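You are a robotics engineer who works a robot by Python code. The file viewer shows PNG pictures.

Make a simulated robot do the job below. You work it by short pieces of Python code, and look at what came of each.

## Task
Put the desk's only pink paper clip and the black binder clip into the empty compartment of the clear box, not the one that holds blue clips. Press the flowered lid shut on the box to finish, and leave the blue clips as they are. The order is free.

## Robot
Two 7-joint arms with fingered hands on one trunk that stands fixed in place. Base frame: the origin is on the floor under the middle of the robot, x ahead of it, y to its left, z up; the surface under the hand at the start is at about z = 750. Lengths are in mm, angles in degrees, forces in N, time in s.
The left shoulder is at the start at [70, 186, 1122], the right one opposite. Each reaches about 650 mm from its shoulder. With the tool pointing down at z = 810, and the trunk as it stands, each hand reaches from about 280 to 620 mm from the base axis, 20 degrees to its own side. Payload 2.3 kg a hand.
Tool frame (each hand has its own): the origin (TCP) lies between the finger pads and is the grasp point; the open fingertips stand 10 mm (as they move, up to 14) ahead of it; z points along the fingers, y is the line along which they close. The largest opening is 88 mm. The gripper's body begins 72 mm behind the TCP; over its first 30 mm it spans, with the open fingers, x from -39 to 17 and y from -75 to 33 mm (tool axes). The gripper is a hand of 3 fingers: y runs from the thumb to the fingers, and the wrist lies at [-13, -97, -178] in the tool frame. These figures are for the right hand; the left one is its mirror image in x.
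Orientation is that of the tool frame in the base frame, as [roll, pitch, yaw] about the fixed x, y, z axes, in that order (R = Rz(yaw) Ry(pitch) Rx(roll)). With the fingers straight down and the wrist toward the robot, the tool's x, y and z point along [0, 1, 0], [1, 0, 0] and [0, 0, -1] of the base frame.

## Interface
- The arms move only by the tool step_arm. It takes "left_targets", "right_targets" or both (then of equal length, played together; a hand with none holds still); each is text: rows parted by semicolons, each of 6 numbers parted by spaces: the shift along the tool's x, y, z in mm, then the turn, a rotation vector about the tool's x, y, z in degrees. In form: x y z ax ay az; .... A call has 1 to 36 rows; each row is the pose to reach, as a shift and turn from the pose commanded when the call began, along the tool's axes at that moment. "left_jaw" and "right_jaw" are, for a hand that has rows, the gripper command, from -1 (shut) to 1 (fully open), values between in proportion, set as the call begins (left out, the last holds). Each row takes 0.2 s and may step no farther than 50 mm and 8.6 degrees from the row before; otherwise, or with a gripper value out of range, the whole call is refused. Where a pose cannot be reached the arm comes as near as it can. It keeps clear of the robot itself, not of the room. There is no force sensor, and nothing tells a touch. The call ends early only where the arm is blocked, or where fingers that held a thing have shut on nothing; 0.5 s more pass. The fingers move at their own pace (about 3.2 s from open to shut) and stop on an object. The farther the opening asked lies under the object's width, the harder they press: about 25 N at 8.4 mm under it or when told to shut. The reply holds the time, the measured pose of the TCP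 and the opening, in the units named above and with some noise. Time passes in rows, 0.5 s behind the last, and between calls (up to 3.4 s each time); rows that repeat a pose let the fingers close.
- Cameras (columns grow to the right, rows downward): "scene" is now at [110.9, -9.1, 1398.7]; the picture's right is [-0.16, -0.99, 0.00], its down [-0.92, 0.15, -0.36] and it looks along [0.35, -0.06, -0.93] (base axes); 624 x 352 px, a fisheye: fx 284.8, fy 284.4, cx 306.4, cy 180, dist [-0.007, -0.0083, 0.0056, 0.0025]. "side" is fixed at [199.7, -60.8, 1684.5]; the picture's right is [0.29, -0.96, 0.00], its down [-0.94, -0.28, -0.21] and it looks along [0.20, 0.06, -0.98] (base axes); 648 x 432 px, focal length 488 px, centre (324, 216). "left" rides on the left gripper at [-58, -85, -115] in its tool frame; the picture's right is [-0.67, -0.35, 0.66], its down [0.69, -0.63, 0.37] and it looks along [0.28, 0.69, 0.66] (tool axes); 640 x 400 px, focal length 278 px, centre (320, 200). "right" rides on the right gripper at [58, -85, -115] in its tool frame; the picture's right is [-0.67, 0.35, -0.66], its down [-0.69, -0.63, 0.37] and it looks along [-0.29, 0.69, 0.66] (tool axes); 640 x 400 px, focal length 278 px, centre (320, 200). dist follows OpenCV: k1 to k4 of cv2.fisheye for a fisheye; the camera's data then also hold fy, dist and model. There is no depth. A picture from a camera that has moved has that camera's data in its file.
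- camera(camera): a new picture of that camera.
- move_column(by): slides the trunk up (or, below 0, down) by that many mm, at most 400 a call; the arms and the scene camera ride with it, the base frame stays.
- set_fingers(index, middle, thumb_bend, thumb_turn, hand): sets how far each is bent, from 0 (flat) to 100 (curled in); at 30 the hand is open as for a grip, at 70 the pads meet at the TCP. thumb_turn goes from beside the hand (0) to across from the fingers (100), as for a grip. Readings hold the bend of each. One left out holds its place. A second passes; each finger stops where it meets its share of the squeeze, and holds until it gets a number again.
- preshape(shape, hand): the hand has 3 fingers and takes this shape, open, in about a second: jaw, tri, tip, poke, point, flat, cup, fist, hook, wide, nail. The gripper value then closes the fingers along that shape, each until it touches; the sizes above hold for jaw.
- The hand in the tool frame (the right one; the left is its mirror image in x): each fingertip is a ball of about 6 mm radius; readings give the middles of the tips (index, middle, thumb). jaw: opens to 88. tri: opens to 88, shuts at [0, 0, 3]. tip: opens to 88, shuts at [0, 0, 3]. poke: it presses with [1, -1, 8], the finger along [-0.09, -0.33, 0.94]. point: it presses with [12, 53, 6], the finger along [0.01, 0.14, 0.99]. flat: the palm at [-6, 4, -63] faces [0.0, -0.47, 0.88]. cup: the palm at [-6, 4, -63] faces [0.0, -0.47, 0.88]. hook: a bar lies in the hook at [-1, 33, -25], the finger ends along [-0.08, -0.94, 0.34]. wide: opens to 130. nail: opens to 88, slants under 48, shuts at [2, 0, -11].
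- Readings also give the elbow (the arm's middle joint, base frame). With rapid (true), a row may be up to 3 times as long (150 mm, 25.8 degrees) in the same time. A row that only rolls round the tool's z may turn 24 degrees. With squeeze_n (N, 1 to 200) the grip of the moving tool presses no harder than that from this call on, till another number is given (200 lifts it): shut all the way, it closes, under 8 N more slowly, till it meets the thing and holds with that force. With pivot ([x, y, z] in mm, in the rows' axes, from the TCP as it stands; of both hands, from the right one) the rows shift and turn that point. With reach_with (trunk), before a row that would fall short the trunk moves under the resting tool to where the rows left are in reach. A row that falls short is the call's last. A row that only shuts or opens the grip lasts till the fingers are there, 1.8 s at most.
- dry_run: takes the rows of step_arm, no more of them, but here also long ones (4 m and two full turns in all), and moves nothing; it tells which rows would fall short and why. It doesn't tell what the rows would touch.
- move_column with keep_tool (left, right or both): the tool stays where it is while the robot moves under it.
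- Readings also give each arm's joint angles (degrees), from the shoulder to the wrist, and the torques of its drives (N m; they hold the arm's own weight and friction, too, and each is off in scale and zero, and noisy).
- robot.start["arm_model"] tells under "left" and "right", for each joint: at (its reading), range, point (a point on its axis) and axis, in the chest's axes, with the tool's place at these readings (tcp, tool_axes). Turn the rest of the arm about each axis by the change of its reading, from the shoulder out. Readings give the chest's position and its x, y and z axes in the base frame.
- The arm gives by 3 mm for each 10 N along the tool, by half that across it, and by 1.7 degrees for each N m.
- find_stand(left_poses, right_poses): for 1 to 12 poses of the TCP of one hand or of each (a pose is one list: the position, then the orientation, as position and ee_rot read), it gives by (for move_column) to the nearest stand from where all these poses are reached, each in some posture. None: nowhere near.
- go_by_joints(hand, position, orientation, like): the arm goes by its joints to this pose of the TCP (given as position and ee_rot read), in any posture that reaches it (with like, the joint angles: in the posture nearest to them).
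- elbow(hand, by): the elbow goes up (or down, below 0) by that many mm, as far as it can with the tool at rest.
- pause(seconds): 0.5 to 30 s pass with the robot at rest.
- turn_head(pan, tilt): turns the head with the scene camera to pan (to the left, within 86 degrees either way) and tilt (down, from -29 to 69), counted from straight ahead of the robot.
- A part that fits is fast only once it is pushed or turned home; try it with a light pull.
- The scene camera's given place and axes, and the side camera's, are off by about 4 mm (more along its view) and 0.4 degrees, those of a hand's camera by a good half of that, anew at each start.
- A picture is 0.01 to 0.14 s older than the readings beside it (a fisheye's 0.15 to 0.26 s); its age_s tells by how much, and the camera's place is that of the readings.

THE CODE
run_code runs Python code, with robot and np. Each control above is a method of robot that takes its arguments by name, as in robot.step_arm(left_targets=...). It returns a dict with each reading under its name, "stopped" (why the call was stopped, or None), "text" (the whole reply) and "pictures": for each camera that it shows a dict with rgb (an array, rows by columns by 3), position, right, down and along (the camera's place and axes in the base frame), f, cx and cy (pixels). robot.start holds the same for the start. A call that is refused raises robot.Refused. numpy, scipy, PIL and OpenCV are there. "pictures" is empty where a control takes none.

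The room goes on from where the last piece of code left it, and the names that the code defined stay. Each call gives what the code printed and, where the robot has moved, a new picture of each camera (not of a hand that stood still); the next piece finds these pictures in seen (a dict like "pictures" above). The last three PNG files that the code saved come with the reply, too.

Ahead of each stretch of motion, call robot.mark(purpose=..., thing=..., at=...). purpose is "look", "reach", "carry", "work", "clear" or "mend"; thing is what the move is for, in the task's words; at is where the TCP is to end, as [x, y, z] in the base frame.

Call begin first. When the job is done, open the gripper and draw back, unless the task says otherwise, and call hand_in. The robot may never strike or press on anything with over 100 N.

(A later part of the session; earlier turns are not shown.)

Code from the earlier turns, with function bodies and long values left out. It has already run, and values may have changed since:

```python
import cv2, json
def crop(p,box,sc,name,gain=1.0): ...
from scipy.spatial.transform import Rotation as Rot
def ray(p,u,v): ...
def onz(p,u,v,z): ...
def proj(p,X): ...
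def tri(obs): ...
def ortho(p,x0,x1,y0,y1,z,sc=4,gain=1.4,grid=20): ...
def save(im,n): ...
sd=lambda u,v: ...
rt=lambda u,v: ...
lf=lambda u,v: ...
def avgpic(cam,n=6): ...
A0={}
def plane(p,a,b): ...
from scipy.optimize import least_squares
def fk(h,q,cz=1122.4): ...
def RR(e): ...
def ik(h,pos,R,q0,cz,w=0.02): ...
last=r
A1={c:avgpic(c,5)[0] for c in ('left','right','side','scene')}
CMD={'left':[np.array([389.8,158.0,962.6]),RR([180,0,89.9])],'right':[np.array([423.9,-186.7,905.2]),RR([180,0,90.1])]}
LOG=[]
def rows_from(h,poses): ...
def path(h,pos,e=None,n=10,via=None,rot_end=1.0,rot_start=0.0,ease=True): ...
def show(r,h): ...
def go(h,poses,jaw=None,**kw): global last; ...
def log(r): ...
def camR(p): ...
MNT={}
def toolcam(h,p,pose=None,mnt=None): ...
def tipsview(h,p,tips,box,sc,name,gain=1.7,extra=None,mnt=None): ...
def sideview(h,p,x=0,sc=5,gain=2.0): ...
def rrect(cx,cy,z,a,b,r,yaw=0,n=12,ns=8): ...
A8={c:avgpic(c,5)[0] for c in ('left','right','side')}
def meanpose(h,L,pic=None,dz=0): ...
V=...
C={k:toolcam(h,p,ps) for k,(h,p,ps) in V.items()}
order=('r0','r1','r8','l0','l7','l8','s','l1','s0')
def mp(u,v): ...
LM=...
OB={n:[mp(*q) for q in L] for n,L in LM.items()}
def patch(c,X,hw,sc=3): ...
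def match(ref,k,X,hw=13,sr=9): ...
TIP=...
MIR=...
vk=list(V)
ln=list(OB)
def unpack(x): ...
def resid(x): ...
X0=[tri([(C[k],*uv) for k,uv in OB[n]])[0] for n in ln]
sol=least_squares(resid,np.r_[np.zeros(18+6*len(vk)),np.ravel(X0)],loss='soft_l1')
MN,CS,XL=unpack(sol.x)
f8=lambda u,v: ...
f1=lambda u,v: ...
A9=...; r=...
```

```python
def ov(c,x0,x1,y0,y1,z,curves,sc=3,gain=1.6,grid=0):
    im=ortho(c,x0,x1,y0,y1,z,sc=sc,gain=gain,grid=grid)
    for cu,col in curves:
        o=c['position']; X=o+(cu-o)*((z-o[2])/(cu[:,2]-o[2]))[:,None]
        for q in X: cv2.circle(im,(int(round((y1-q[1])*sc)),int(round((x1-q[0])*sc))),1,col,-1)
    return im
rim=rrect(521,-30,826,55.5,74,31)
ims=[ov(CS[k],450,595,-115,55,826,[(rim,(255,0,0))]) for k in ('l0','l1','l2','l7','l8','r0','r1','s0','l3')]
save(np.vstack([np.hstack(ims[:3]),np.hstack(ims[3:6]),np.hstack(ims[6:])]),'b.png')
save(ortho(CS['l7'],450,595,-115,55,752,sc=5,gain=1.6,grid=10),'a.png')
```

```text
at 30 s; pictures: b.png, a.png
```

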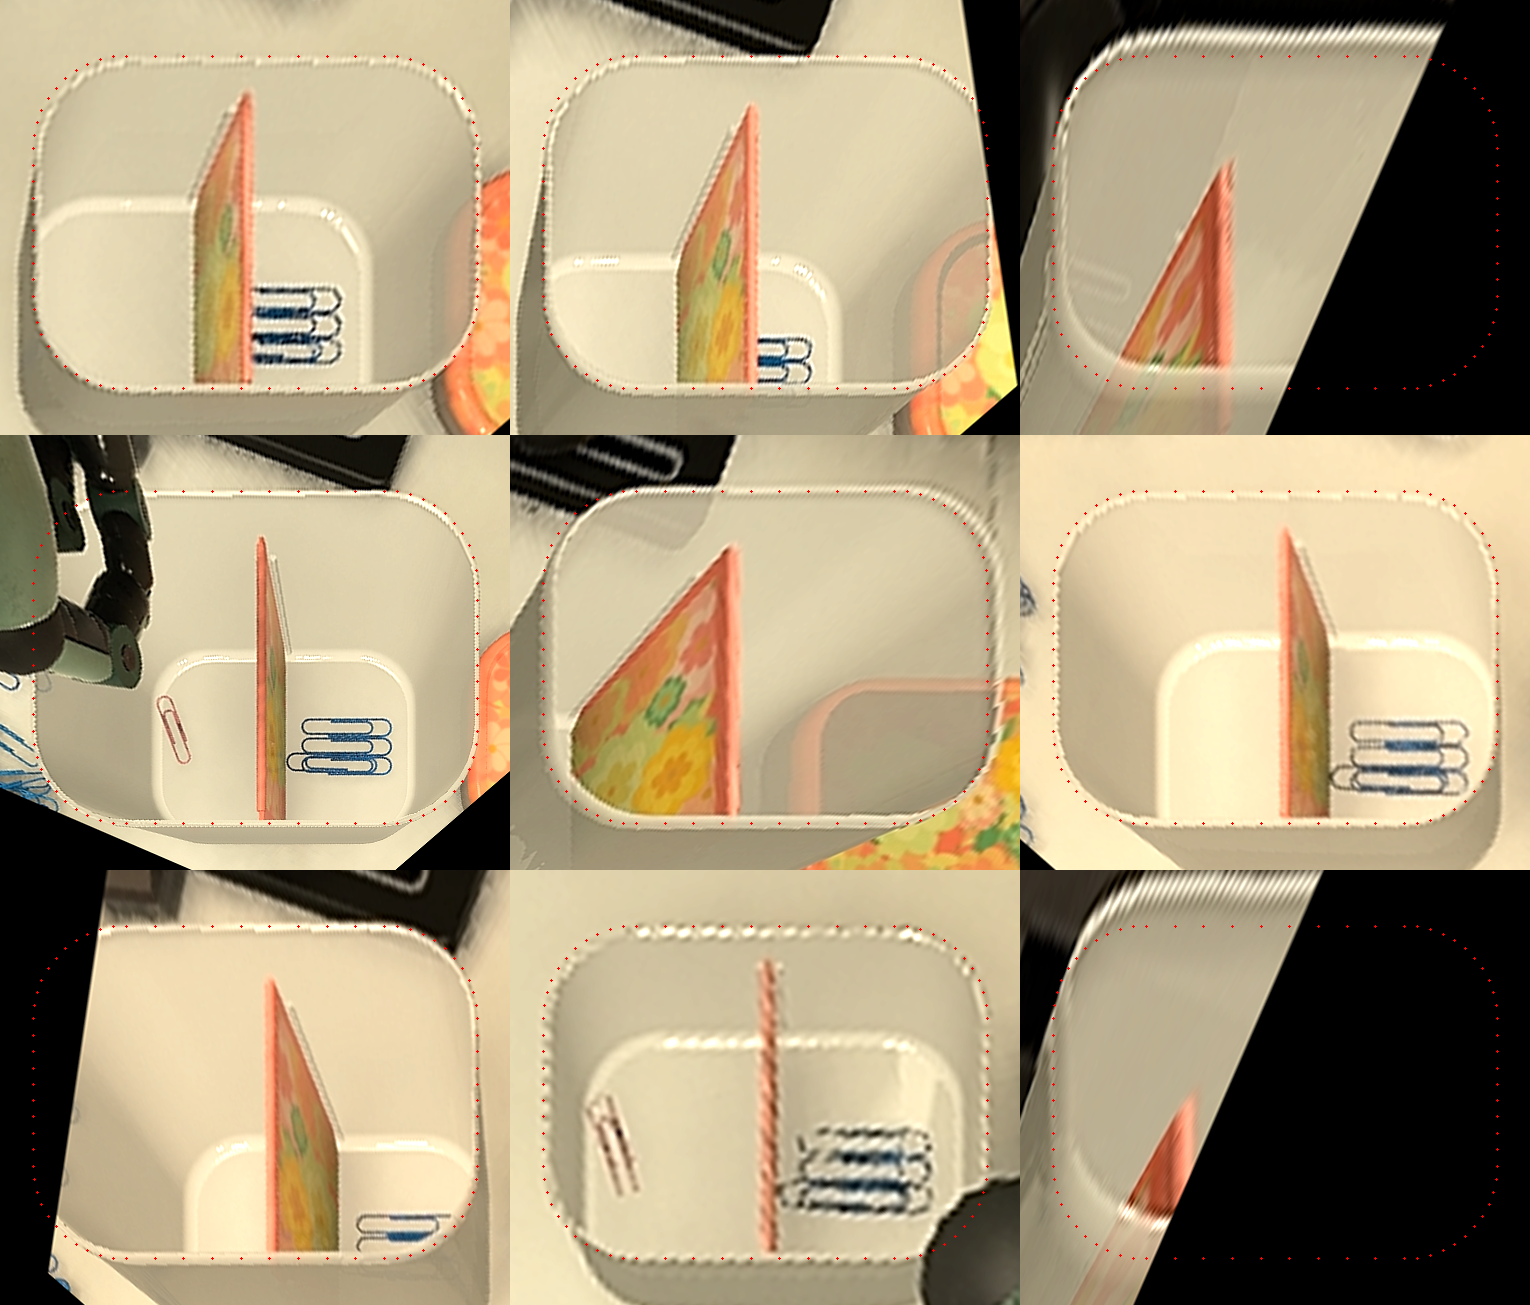

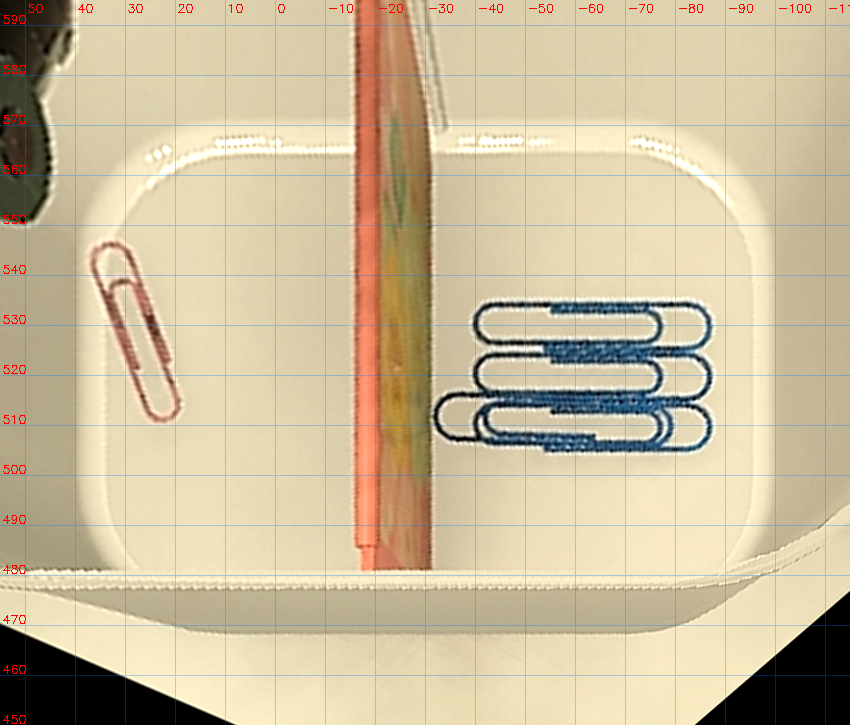

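```python
from scipy.optimize import minimize
def seg(a,b,ra,rb,n=6): return [(np.array(a)*(1-t)+np.array(b)*t,ra*(1-t)+rb*t) for t in np.linspace(0,1,n)]
H=seg([0,-26,2],[0,-36,-13],7,8)+seg([0,-36,-13],[0,-38,-50],8,12)+seg([2,-34,-60],[2,-36,-80],17,17)+seg([-1,25,3],[5,30,-27],6,8)+seg([5,30,-27],[10,21,-60],8,10)+seg([-14,22,-60],[-12,12,-28],10,8)+seg([-12,12,-28],[-7,-2,-50],8,6)
H+=seg([-29,15,-68],[-29,-50,-100],10,10)+seg([8,15,-68],[6,-55,-100],10,10)
H+=seg([-7.5,-16,10],[-7.5,16,10],0,0)+seg([13,-16,5],[13,16,5],0,0)+seg([43,-5,5],[43,5,5],2,2)
HP=np.array([h[0] for h in H]);HR=np.array([h[1] for h in H])
def clear(p,R):
    X=p+HP@R.T; t=np.clip((X[:,2]-752)/75,0,1)
    a=49.5+4.5*t;b=68.7+4*t;rr=25+5*t
    q=np.abs(X[:,:2]-[519.7,-30.2])-np.c_[a-rr,b-rr]
    sd_=-(np.linalg.norm(np.maximum(q,0),axis=1)+np.minimum(q.max(1),0)-rr)
    d1=np.where(X[:,2]>827.5,np.hypot(sd_,X[:,2]-827.5),sd_)-HR
    s2=X[:,1]+28.5; d2=np.where(X[:,2]>817.5,np.hypot(s2,X[:,2]-817.5),s2)-HR
    return min(d1.min(),d2.min())
qr=np.array(last['right_joint angles'])
for z in (768,775,785):
  for yaw in (90,100,110):
    for tilt in (0,-10,-18):
        R=Rot.from_rotvec([tilt,0,0],degrees=True).as_matrix()@RR([180,0,yaw])
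        s=minimize(lambda v:-clear(np.r_[v,z],R),[528,-5],method='Nelder-Mead')
        q,e=ik('right',np.r_[s.x,z],R,np.array([115,-14,30,62,112,33,-105.]),972.5)
        print(z,yaw,tilt,s.x,round(-s.fun,1),q.round(0),round(e,1))
```

```text
768 90 0 [523.94  -6.01] 0.1 [ 116.  -12.   28.   65.  110.   32. -107.] 0.0
768 90 -10 [525.22  -9.17] 4.4 [ 113.  -18.   28.   57.  112.   43. -114.] 0.0
768 90 -18 [525.15 -10.3 ] 7.4 [ 109.  -23.   27.   48.  112.   52. -119.] 0.0
768 100 0 [525.33  -7.78] 1.6 [ 115.   -7.   32.   67.  109.   28. -119.] 0.0
768 100 -10 [523.32 -10.39] 5.4 [ 114.  -13.   31.   61.  110.   37. -123.] 0.0
768 100 -18 [526.98  -9.4 ] 6.3 [ 110.  -19.   30.   50.  112.   47. -130.] 0.0
768 110 0 [522.73  -4.27] -0.8 [ 113.   -2.   37.   67.  109.   26. -133.] 0.0
768 110 -10 [525.17  -7.27] 3.4 [ 112.   -9.   36.   60.  111.   36. -138.] 0.0
768 110 -18 [525.49  -7.31] 5.1 [ 110.  -15.   35.   52.  112.   44. -142.] 0.0
775 90 0 [522.53  -6.22] 0.7 [ 118.  -12.   29.   66.  111.   33. -108.] 0.0
775 90 -10 [523.69  -8.98] 4.6 [ 115.  -18.   29.   58.  112.   43. -114.] 0.0
775 90 -18 [525.21 -10.16] 7.6 [ 110.  -23.   28.   48.  112.   52. -120.] 0.0
775 100 0 [525.41  -7.81] 2.1 [ 116.   -7.   32.   67.  109.   29. -120.] 0.0
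775 100 -10 [526.18 -10.2 ] 5.6 [ 114.  -13.   32.   60.  111.   39. -125.] 0.0
775 100 -18 [526.09  -9.27] 6.5 [ 111.  -18.   31.   51.  112.   47. -130.] 0.0
775 110 0 [528.67  -4.55] -0.1 [ 112.   -1.   39.   65.  110.   28. -137.] 0.0
775 110 -10 [524.05  -7.08] 3.5 [ 113.   -8.   37.   61.  111.   37. -138.] 0.0
775 110 -18 [525.86  -7.12] 5.3 [ 111.  -14.   35.   52.  113.   45. -143.] 0.0
785 90 0 [520.9   -6.45] 1.4 [ 119.  -11.   30.   68.  111.   34. -108.] 0.0
785 90 -10 [524.5   -8.71] 4.8 [ 116.  -17.   30.   58.  113.   45. -115.] 0.0
785 90 -18 [525.54  -9.9 ] 7.8 [ 112.  -22.   28.   48.  113.   53. -121.] 0.0
785 100 0 [528.71  -7.85] 2.6 [ 116.   -6.   34.   66.  111.   31. -123.] 0.0
785 100 -10 [524.    -9.93] 5.8 [ 116.  -12.   33.   61.  112.   40. -126.] 0.0
785 100 -18 [522.38  -9.  ] 6.7 [ 114.  -18.   32.   54.  113.   48. -130.] 0.0
785 110 0 [523.91  -4.92] 0.8 [ 115.   -1.   39.   67.  110.   29. -136.] 0.0
785 110 -10 [521.11  -6.82] 3.8 [ 115.   -8.   37.   62.  112.   37. -138.] 0.0
785 110 -18 [522.68  -6.81] 5.6 [ 113.  -14.   36.   54.  113.   45. -143.] 0.0
at 30 s; pictures: none, as the robot has not moved
```

```python
Rb=Rot.from_rotvec([-15,0,0],degrees=True).as_matrix()@RR([180,0,95])
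pr=path('right',[525.5,-9.5,842],Rb,n=22,via=[[410,-195,850],[420,-60,860],[515,-5,900]],rot_end=0.87)
print(np.array([p for p,R in pr]).round(0).tolist())
d=robot.dry_run(right_targets=rows_from('right',pr))['text'];print(d)
if d.startswith('every row'):
    r=go('right',pr)
    A10={c:avgpic(c,4)[0] for c in ('left','right')}; L10=LOG[-1]
    mp10=meanpose('right',L10,A10['right']);print(mp10[0])
    c10=toolcam('right',A10['right'],mp10,MN['right'])
    rim=rrect(519.7,-30.2,827.3,55.6,74.3,31)
    save(ov(c10,450,595,-115,55,827.3,[(rim,(255,0,0))],sc=5),'b.png')
```

```text
[[403.0, -199.0, 798.0], [403.0, -197.0, 803.0], [405.0, -194.0, 809.0], [406.0, -188.0, 816.0], [409.0, -180.0, 824.0], [412.0, -169.0, 831.0], [416.0, -155.0, 838.0], [422.0, -139.0, 845.0], [429.0, -121.0, 851.0], [437.0, -103.0, 857.0], [447.0, -86.0, 862.0], [457.0, -69.0, 866.0], [469.0, -53.0, 869.0], [480.0, -40.0, 871.0], [491.0, -30.0, 871.0], [500.0, -22.0, 869.0], [508.0, -16.0, 866.0], [515.0, -12.0, 862.0], [520.0, -10.0, 857.0], [523.0, -9.0, 851.0], [525.0, -9.0, 846.0], [526.0, -10.0, 842.0]]
every row is in reach
right fingertips at the last pose, as now bent (base frame): [[544.0, -8.0, 837.0], [524.0, -3.0, 891.0], [505.0, -13.0, 840.0]]
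stopped None t 37.4
 cmd [525.5  -9.5 842. ] [-178.66   14.94   95.18]
   position [526.4, -9.8, 840.6]
   ee_rot [-178.6, 15.1, 94.9]
   grip_width 26.2
   bend [58.0, 100.0, 58.0, 100.0]
   fingertips [[0.9, 18.9, 3.3], [-7.0, -2.0, -49.8], [0.1, -20.4, 3.2]]
   joint angles [120.3, -12.7, 41.8, 55.6, 109.1, 56.6, -127.5]
   joint torques [7.28, 1.18, 0.84, -1.79, -0.31, -0.14, 0.02]
   elbow [269.4, -122.0, 1072.6]
   chest [5.2, 1.3, 973.4]
[525.58  -9.57 841.22]
at 38 s; pictures: scene, right, side, b.png
```

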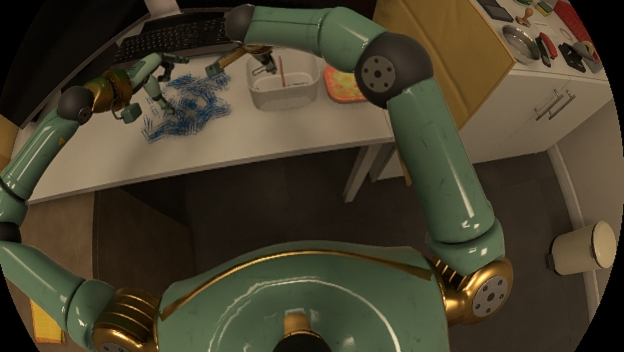

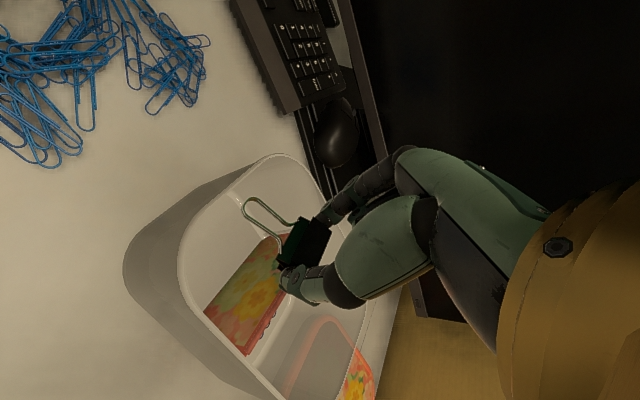

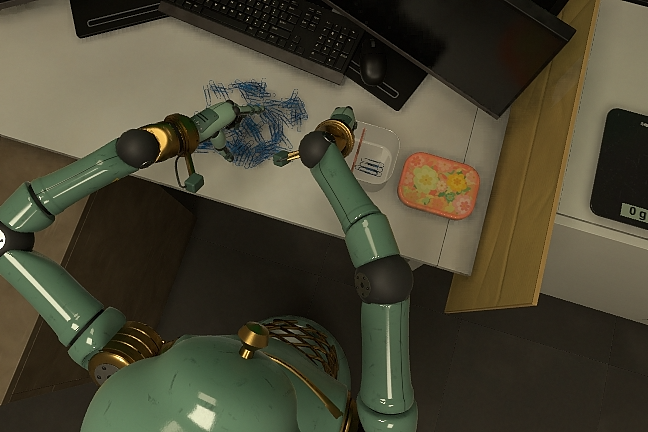

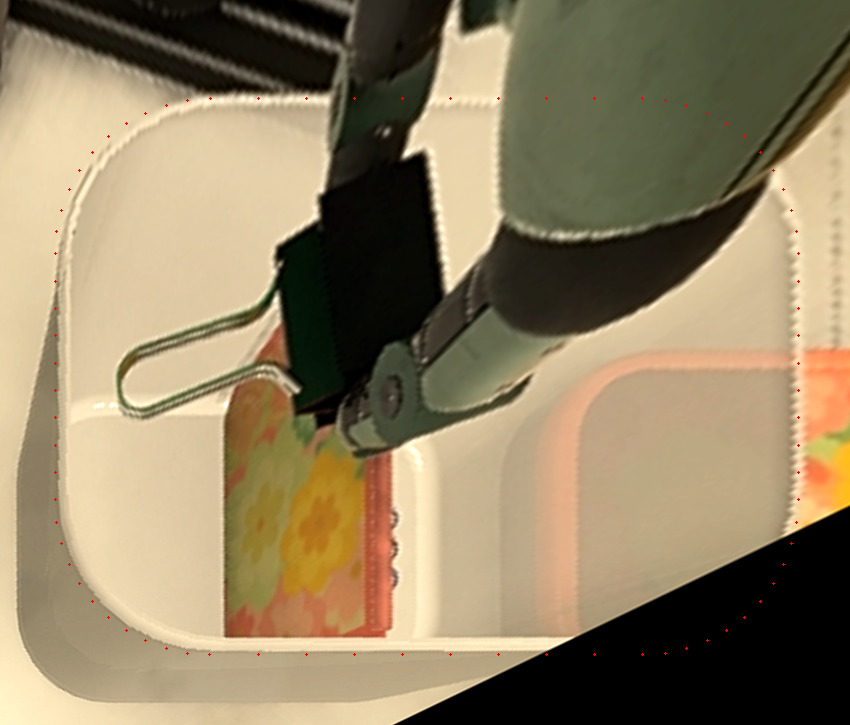

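```python
r=go('right',path('right',[525.5,-9,774],n=7))
A11={c:avgpic(c,4)[0] for c in ('left','right')}
c11=toolcam('right',A11['right'],meanpose('right',LOG[-1],A11['right']),MN['right'])
def lcam(p):
    q=dict(CS['l8']);q['rgb']=p['rgb'];return q
save(np.hstack([ov(c,450,595,-115,55,827.3,[(rim,(255,0,0))],sc=4) for c in (c11,lcam(A11['left']))]),'b.png')
crop(A11['left'],(380,20,640,260),4,'a.png',1.7)
```

```text
stopped None t 41.3
 cmd [525.5  -9.  774. ] [-178.66   14.94   95.18]
   position [525.8, -9.6, 773.6]
   ee_rot [-178.6, 15.1, 94.9]
   grip_width 26.3
   bend [58.0, 100.0, 58.0, 100.0]
   fingertips [[0.9, 18.9, 3.3], [-7.0, -2.0, -49.8], [1.3, -21.3, 2.5]]
   joint angles [112.1, -15.0, 36.3, 57.2, 102.5, 49.6, -118.0]
   joint torques [7.16, 0.6, 0.7, -1.77, -0.31, -0.11, 0.06]
   elbow [280.0, -114.7, 1039.5]
   chest [5.4, 1.4, 973.4]
at 41 s; pictures: scene, right, side, b.png, a.png
```

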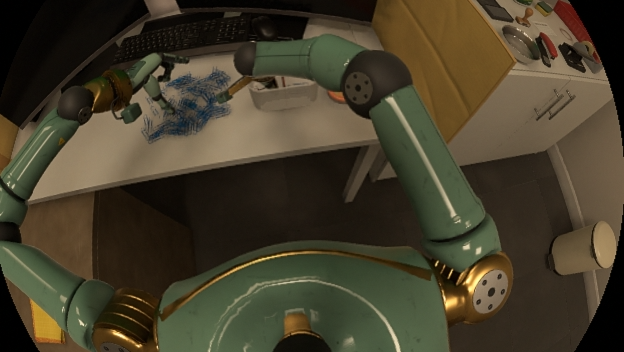

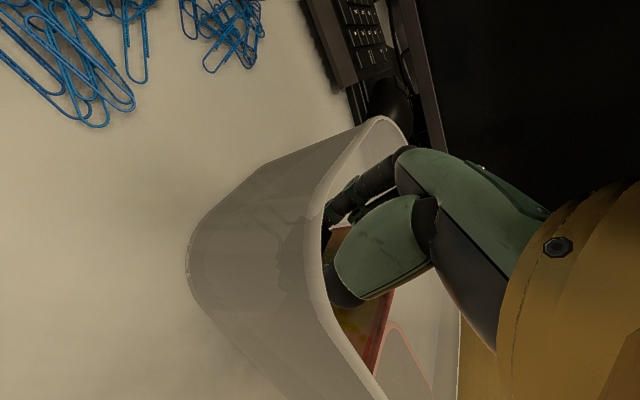

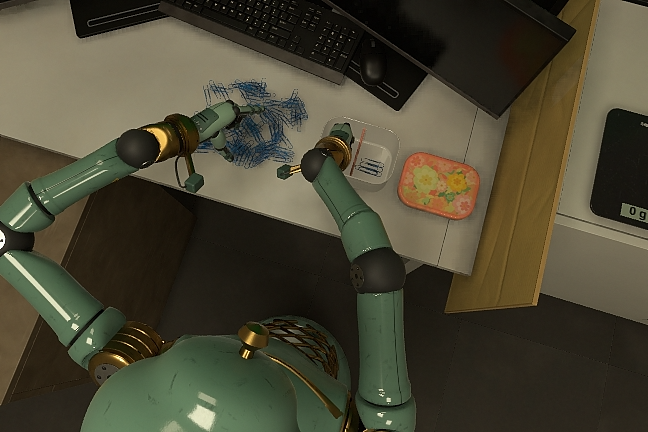

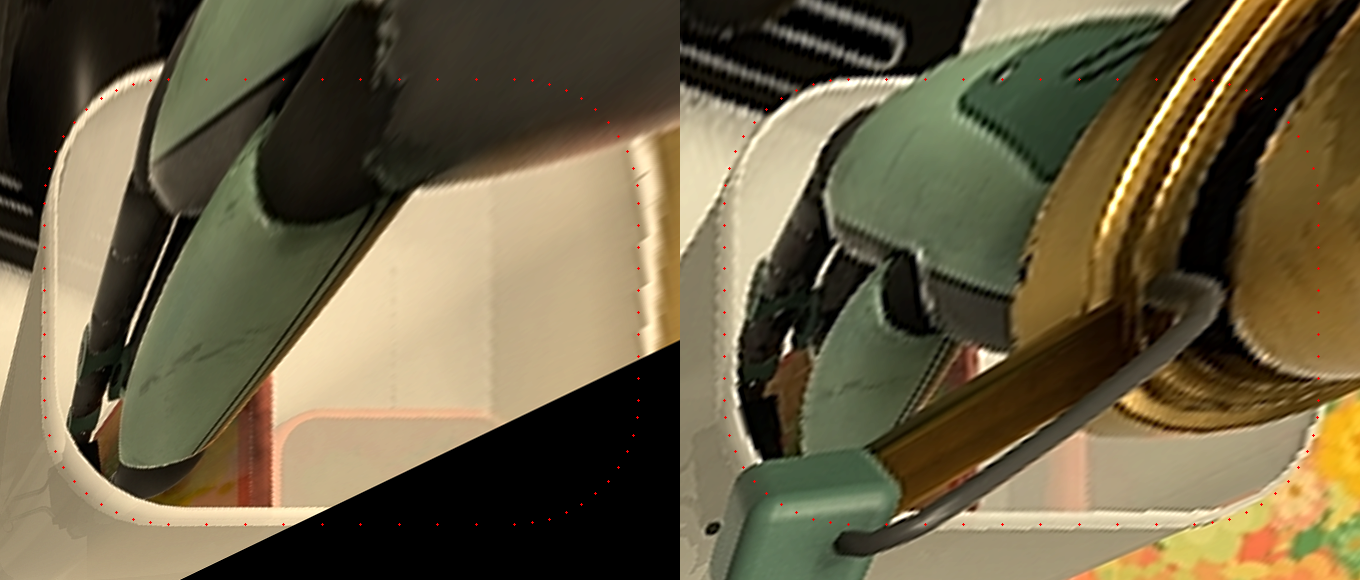

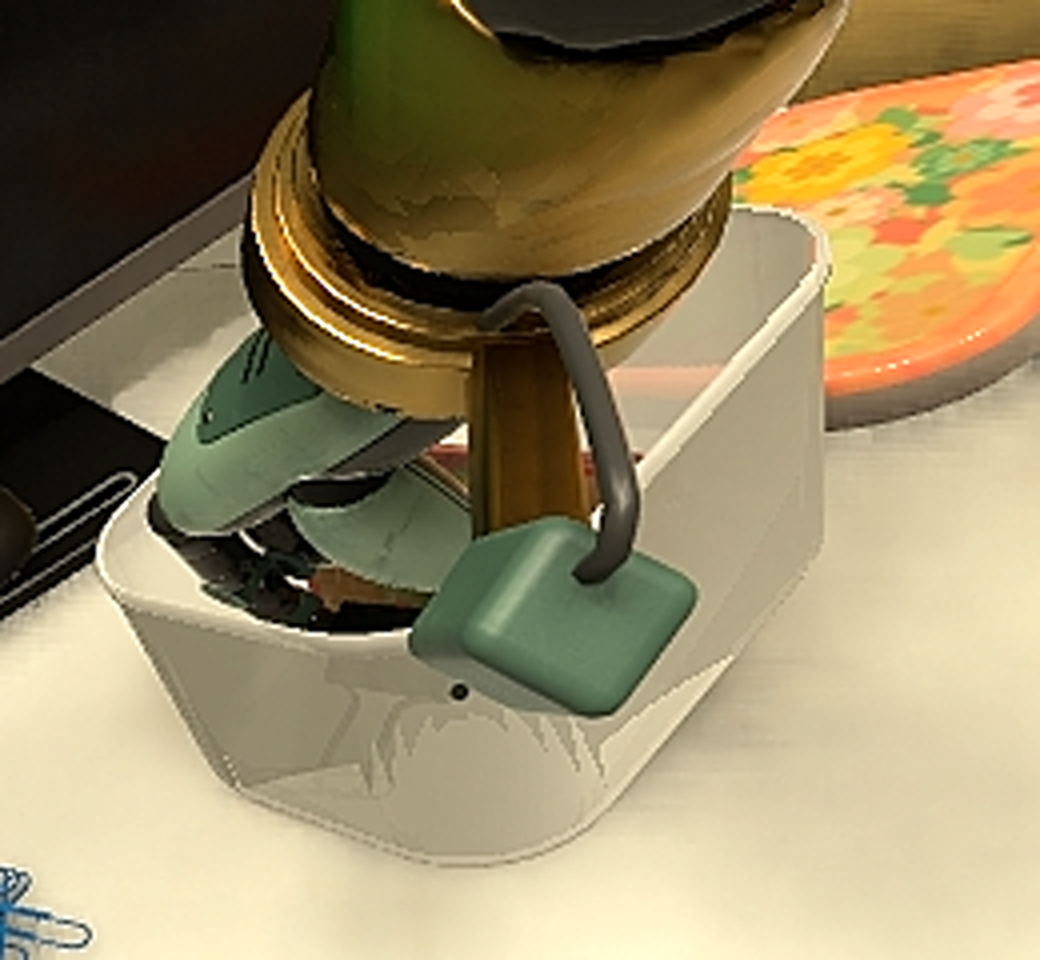

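```python
n1,c1_=plane(CS['r0'],(451,140),(434,399)); o,d=ray(CS['s'],536,305); print('panel corner',o+d*(c1_-n1@o)/(n1@d))
def swivel(h,q,cz):
    pts=fk(h,q,cz)[2];s,e,w=pts[1],pts[3],pts[5];a=(w-s)/np.linalg.norm(w-s);v=(e-s)-a*((e-s)@a);up=np.array([0,0,1])-a*a[2];up/=np.linalg.norm(up)
    return np.degrees(np.arctan2(v@np.cross(a,up),v@up))
def sim(h,q,poses,cz,w=0.02):
    out=[]
    for p,R in poses:
        q,e=ik(h,p,R,q,cz,w); out.append(q)
    return out
for l in LOG[8:]: print(l['r']['right_position'],l['r']['right_joint angles'],round(swivel('right',l['r']['right_joint angles'],973)))
qs=sim('right',np.array(LOG[-3]['r']['right_joint angles']),pr,973); print('sim',qs[-1],swivel('right',qs[-1],973))
keep=[CMD['right'][0].copy(),CMD['right'][1].copy()]
p1=path('right',[525.5,-9,845],n=4); CMD['right']=list(p1[-1]); p2=path('right',[520,-200,790],[180,0,90],n=10,via=[[520,-180,890]]); CMD['right']=list(p2[-1]); p3=path('right',[520,-200,754],n=3); CMD['right']=keep
for q in sim('right',np.array(last['right_joint angles']),p1+p2+p3,973)[::2]: print(q.round(0),round(swivel('right',q,973)),fk('right',q,973)[2][3])
sA=dict(CS['s']);sA['rgb']=avgpic('side',5)[0]['rgb']
lid=rrect(519.8,-200,762,57.5,76,33)
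ims=[ov(c,450,590,-285,-115,762,[(lid,(0,0,255))],sc=4,gain=1.4) for c in (CS['r1'],CS['r8'],CS['l7'],sA)]
save(np.vstack([np.hstack(ims[:2]),np.hstack(ims[2:])]),'b.png')
crop(A8['left'],(500,20,640,140),8,'a.png',1.7)
```

```text
panel corner [ 300.61 -311.6  1056.43]
[424.4, -187.6, 904.1] [163.8, 29.0, 19.2, 114.4, 110.5, 35.0, -126.2] 35
[424.2, -187.6, 904.2] [163.8, 29.0, 19.2, 114.5, 110.5, 35.0, -126.2] 35
[393.4, -201.8, 784.9] [129.8, -4.5, 14.3, 86.9, 140.6, 72.6, -32.4] 8
[393.1, -199.6, 759.2] [125.7, -5.2, 13.8, 86.7, 139.5, 69.6, -29.9] 8
[393.2, -199.5, 759.4] [125.7, -5.2, 13.8, 86.6, 139.5, 69.6, -30.0] 8
[400.5, -198.5, 791.9] [129.3, -4.1, 15.4, 83.4, 140.4, 75.8, -33.6] 9
[526.4, -9.8, 840.6] [120.3, -12.7, 41.8, 55.6, 109.1, 56.6, -127.5] 30
[525.8, -9.6, 773.6] [112.1, -15.0, 36.3, 57.2, 102.5, 49.6, -118.0] 28
sim [ 118.72  -13.86   41.11   52.11  110.46   56.68 -129.89] 29.520962904712892
[ 112.  -15.   38.   54.  104.   51. -122.] 30 [ 278.51 -113.37 1036.84]
[ 117.  -14.   42.   53.  108.   56. -128.] 31 [ 272.58 -117.58 1057.26]
[ 121.   -9.   43.   58.  108.   56. -129.] 32 [ 270.03 -134.08 1073.51]
[ 127.    4.   40.   72.  106.   49. -127.] 33 [ 262.95 -185.63 1097.79]
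[ 130.   16.   36.   81.  103.   43. -128.] 37 [ 252.56 -236.87 1102.95]
[ 129.   24.   32.   85.   99.   36. -128.] 40 [ 247.98 -269.54 1091.96]
[ 126.   28.   30.   86.   95.   29. -124.] 40 [ 250.79 -282.04 1077.43]
[ 123.   27.   28.   86.   91.   26. -120.] 38 [ 255.69 -281.74 1068.76]
[ 119.   26.   27.   85.   84.   23. -113.] 36 [ 263.67 -277.46 1056.38]
at 43 s; pictures: b.png, a.png
```

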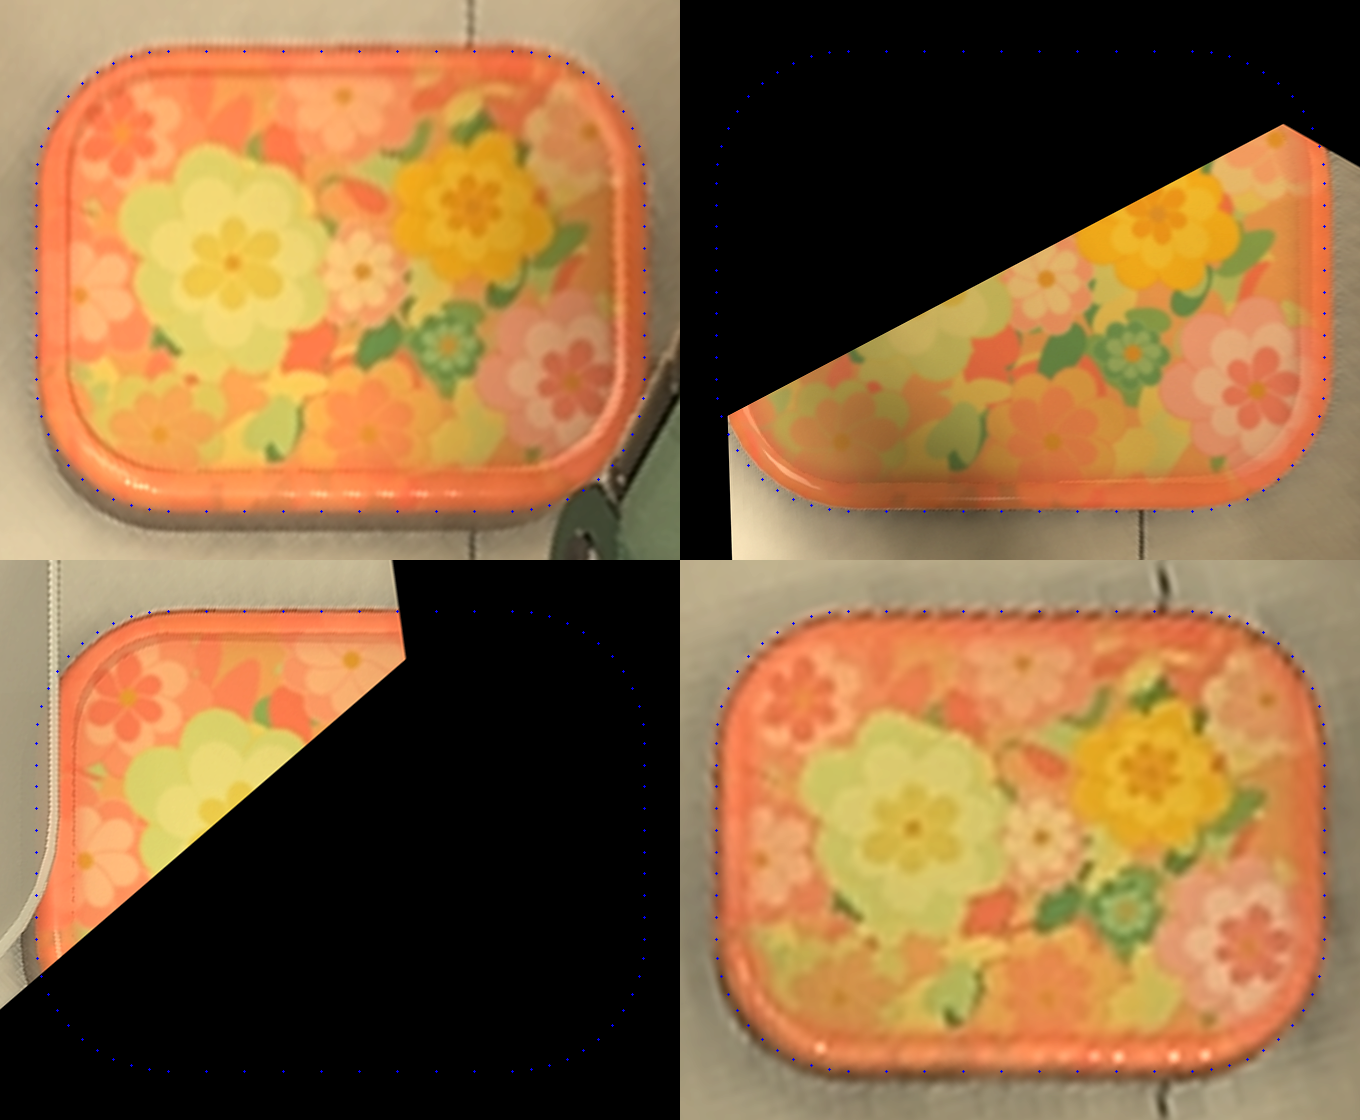

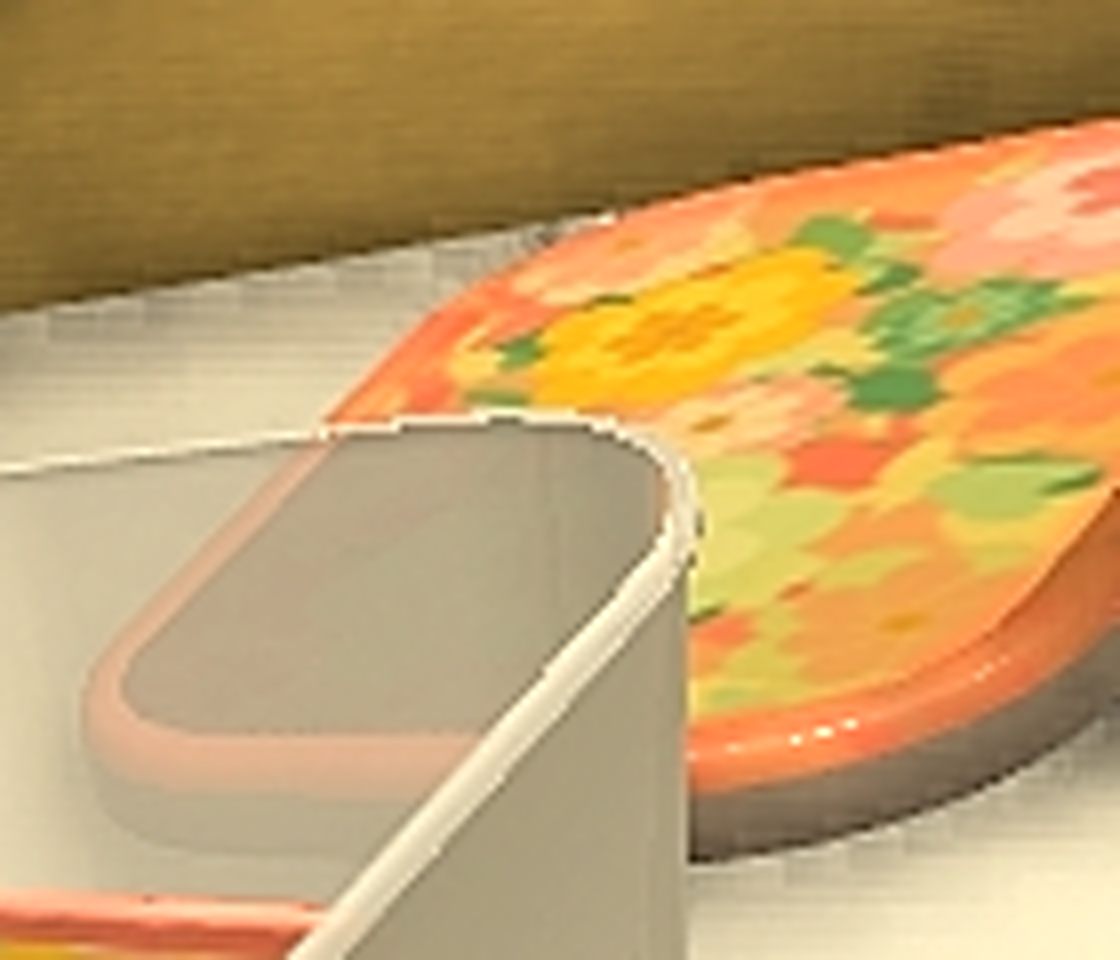

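```python
robot.mark(purpose='clear',thing='black binder clip',at=[525,-9,845])
r=go('right',path('right',CMD['right'][0],n=1),jaw=43/44-1)
r=go('right',path('right',[525.5,-9,846],n=5)); assert not r['stopped']
A12=avgpic('right',2)[0]; crop(A12,(120,120,420,400),3,'a.png',1.7)
```

```text
stopped None t 44.9
 cmd [525.5  -9.  774. ] [-178.66   14.94   95.18]
   position [525.8, -9.5, 773.7]
   ee_rot [-178.6, 15.1, 94.9]
   grip_width 43.2
   bend [50.0, 93.0, 50.0, 100.0]
   fingertips [[-0.1, 27.3, 3.1], [-6.5, -3.8, -40.1], [0.9, -29.4, 3.0]]
   joint angles [112.1, -15.0, 36.4, 57.2, 102.5, 49.6, -118.0]
   joint torques [7.51, 0.96, 0.72, -1.56, -0.27, -0.06, 0.04]
   elbow [280.0, -114.7, 1039.5]
   chest [5.3, 1.4, 973.4]
stopped None t 46.3
 cmd [525.5  -9.  846. ] [-178.66   14.94   95.18]
   position [524.9, -10.6, 846.3]
   ee_rot [-178.6, 15.1, 94.9]
   grip_width 43.2
   bend [50.0, 93.0, 50.0, 100.0]
   fingertips [[-0.1, 27.3, 3.1], [-6.5, -3.8, -40.1], [0.5, -28.7, 3.1]]
   joint angles [120.4, -12.0, 43.6, 55.7, 107.7, 57.9, -127.6]
   joint torques [6.8, 0.79, 1.03, -1.87, -0.24, -0.06, -0.01]
   elbow [268.5, -123.7, 1070.5]
   chest [5.1, 1.3, 973.4]
at 46 s; pictures: scene, right, side, a.png
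```

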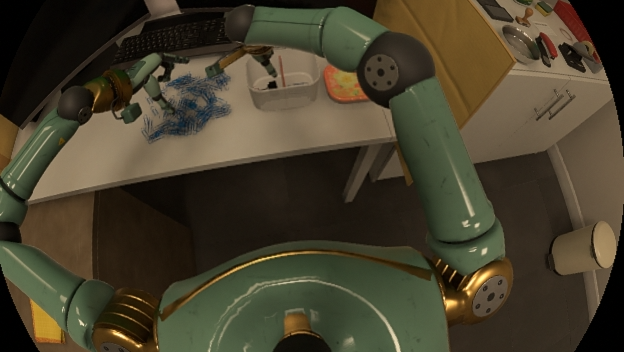

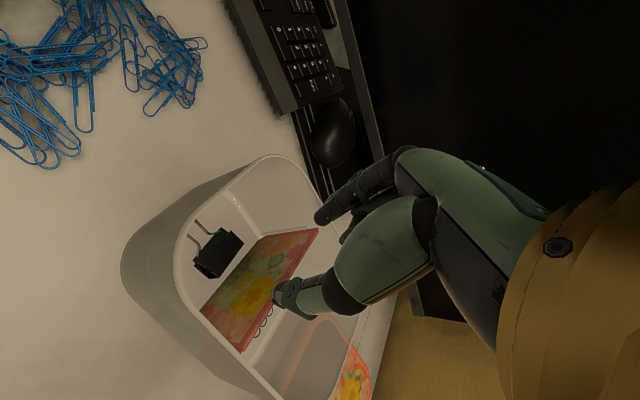

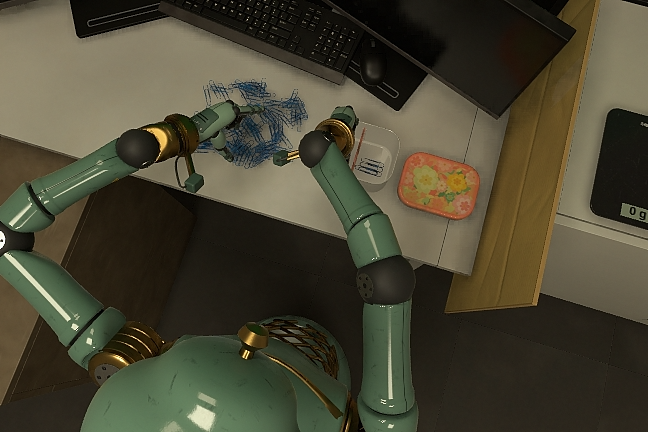

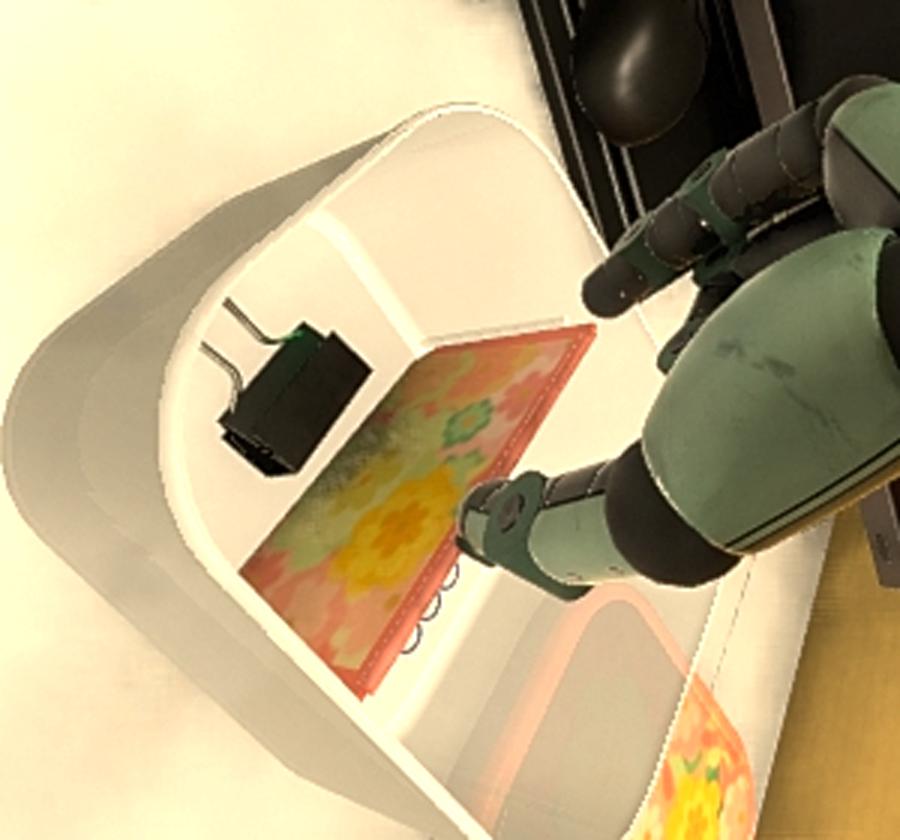

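```python
robot.mark(purpose='reach',thing='flowered lid',at=[520,-200,755])
pr=path('right',[520,-199.5,805],[180,0,90],n=10,via=[[524,-60,870],[520,-190,870]],rot_end=0.85)
r=go('right',pr,jaw=1); assert not r['stopped']
print(swivel('right',r['right_joint angles'],973))
r=robot.preshape(shape='wide',hand='right'); log(r); show(r,'right'); last=r
A13={c:avgpic(c,4)[0] for c in ('left','right','side')}; L13=LOG[-1]
mp13=meanpose('right',L13,A13['right']);print(mp13[0])
c13=toolcam('right',A13['right'],mp13,MN['right'])
save(np.vstack([sideview('right',A13['right'],2),sideview('right',A13['right'],10)]),'a.png')
crop(A13['side'],(300,100,420,210),8,'b.png',1.5)
tipsview('right',A13['right'],last['right_fingertips'],(200,130,460,400),4,'c.png',2.0,mnt=MN['right'])
```

```text
stopped None t 49.3
 cmd [ 520.  -199.5  805. ] [180.   0.  90.]
   position [518.7, -200.1, 804.2]
   ee_rot [-179.8, 0.2, 89.9]
   grip_width 81.7
   bend [30.0, 93.0, 34.0, 98.0]
   fingertips [[-0.1, 49.7, 2.0], [-6.5, -3.8, -40.1], [0.4, -49.6, 1.4]]
   joint angles [128.4, 28.2, 27.8, 88.1, 95.7, 28.7, -124.1]
   joint torques [6.44, -1.4, 2.05, -1.5, -0.08, -0.16, 0.0]
   elbow [242.7, -286.8, 1084.8]
   chest [4.9, 1.1, 971.6]
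38.71697342664328
stopped None t 50.2
 cmd [ 520.  -199.5  805. ] [180.   0.  90.]
   position [518.8, -200.1, 804.2]
   ee_rot [-179.8, 0.1, 89.9]
   grip_width 126.3
   bend [13.0, 20.0, 0.0, 100.0]
   fingertips [[5.4, 70.4, -11.6], [-10.1, 64.4, -8.1], [0.0, -69.9, -11.0]]
   joint angles [128.4, 28.2, 27.8, 88.1, 95.7, 28.7, -124.1]
   joint torques [7.01, -0.85, 1.79, -1.15, -0.18, -0.29, 0.06]
   elbow [242.7, -286.8, 1084.8]
   chest [4.9, 1.1, 971.6]
[ 519.06 -199.62  804.83]
at 50 s; pictures: scene, right, side, a.png, b.png, c.png
```

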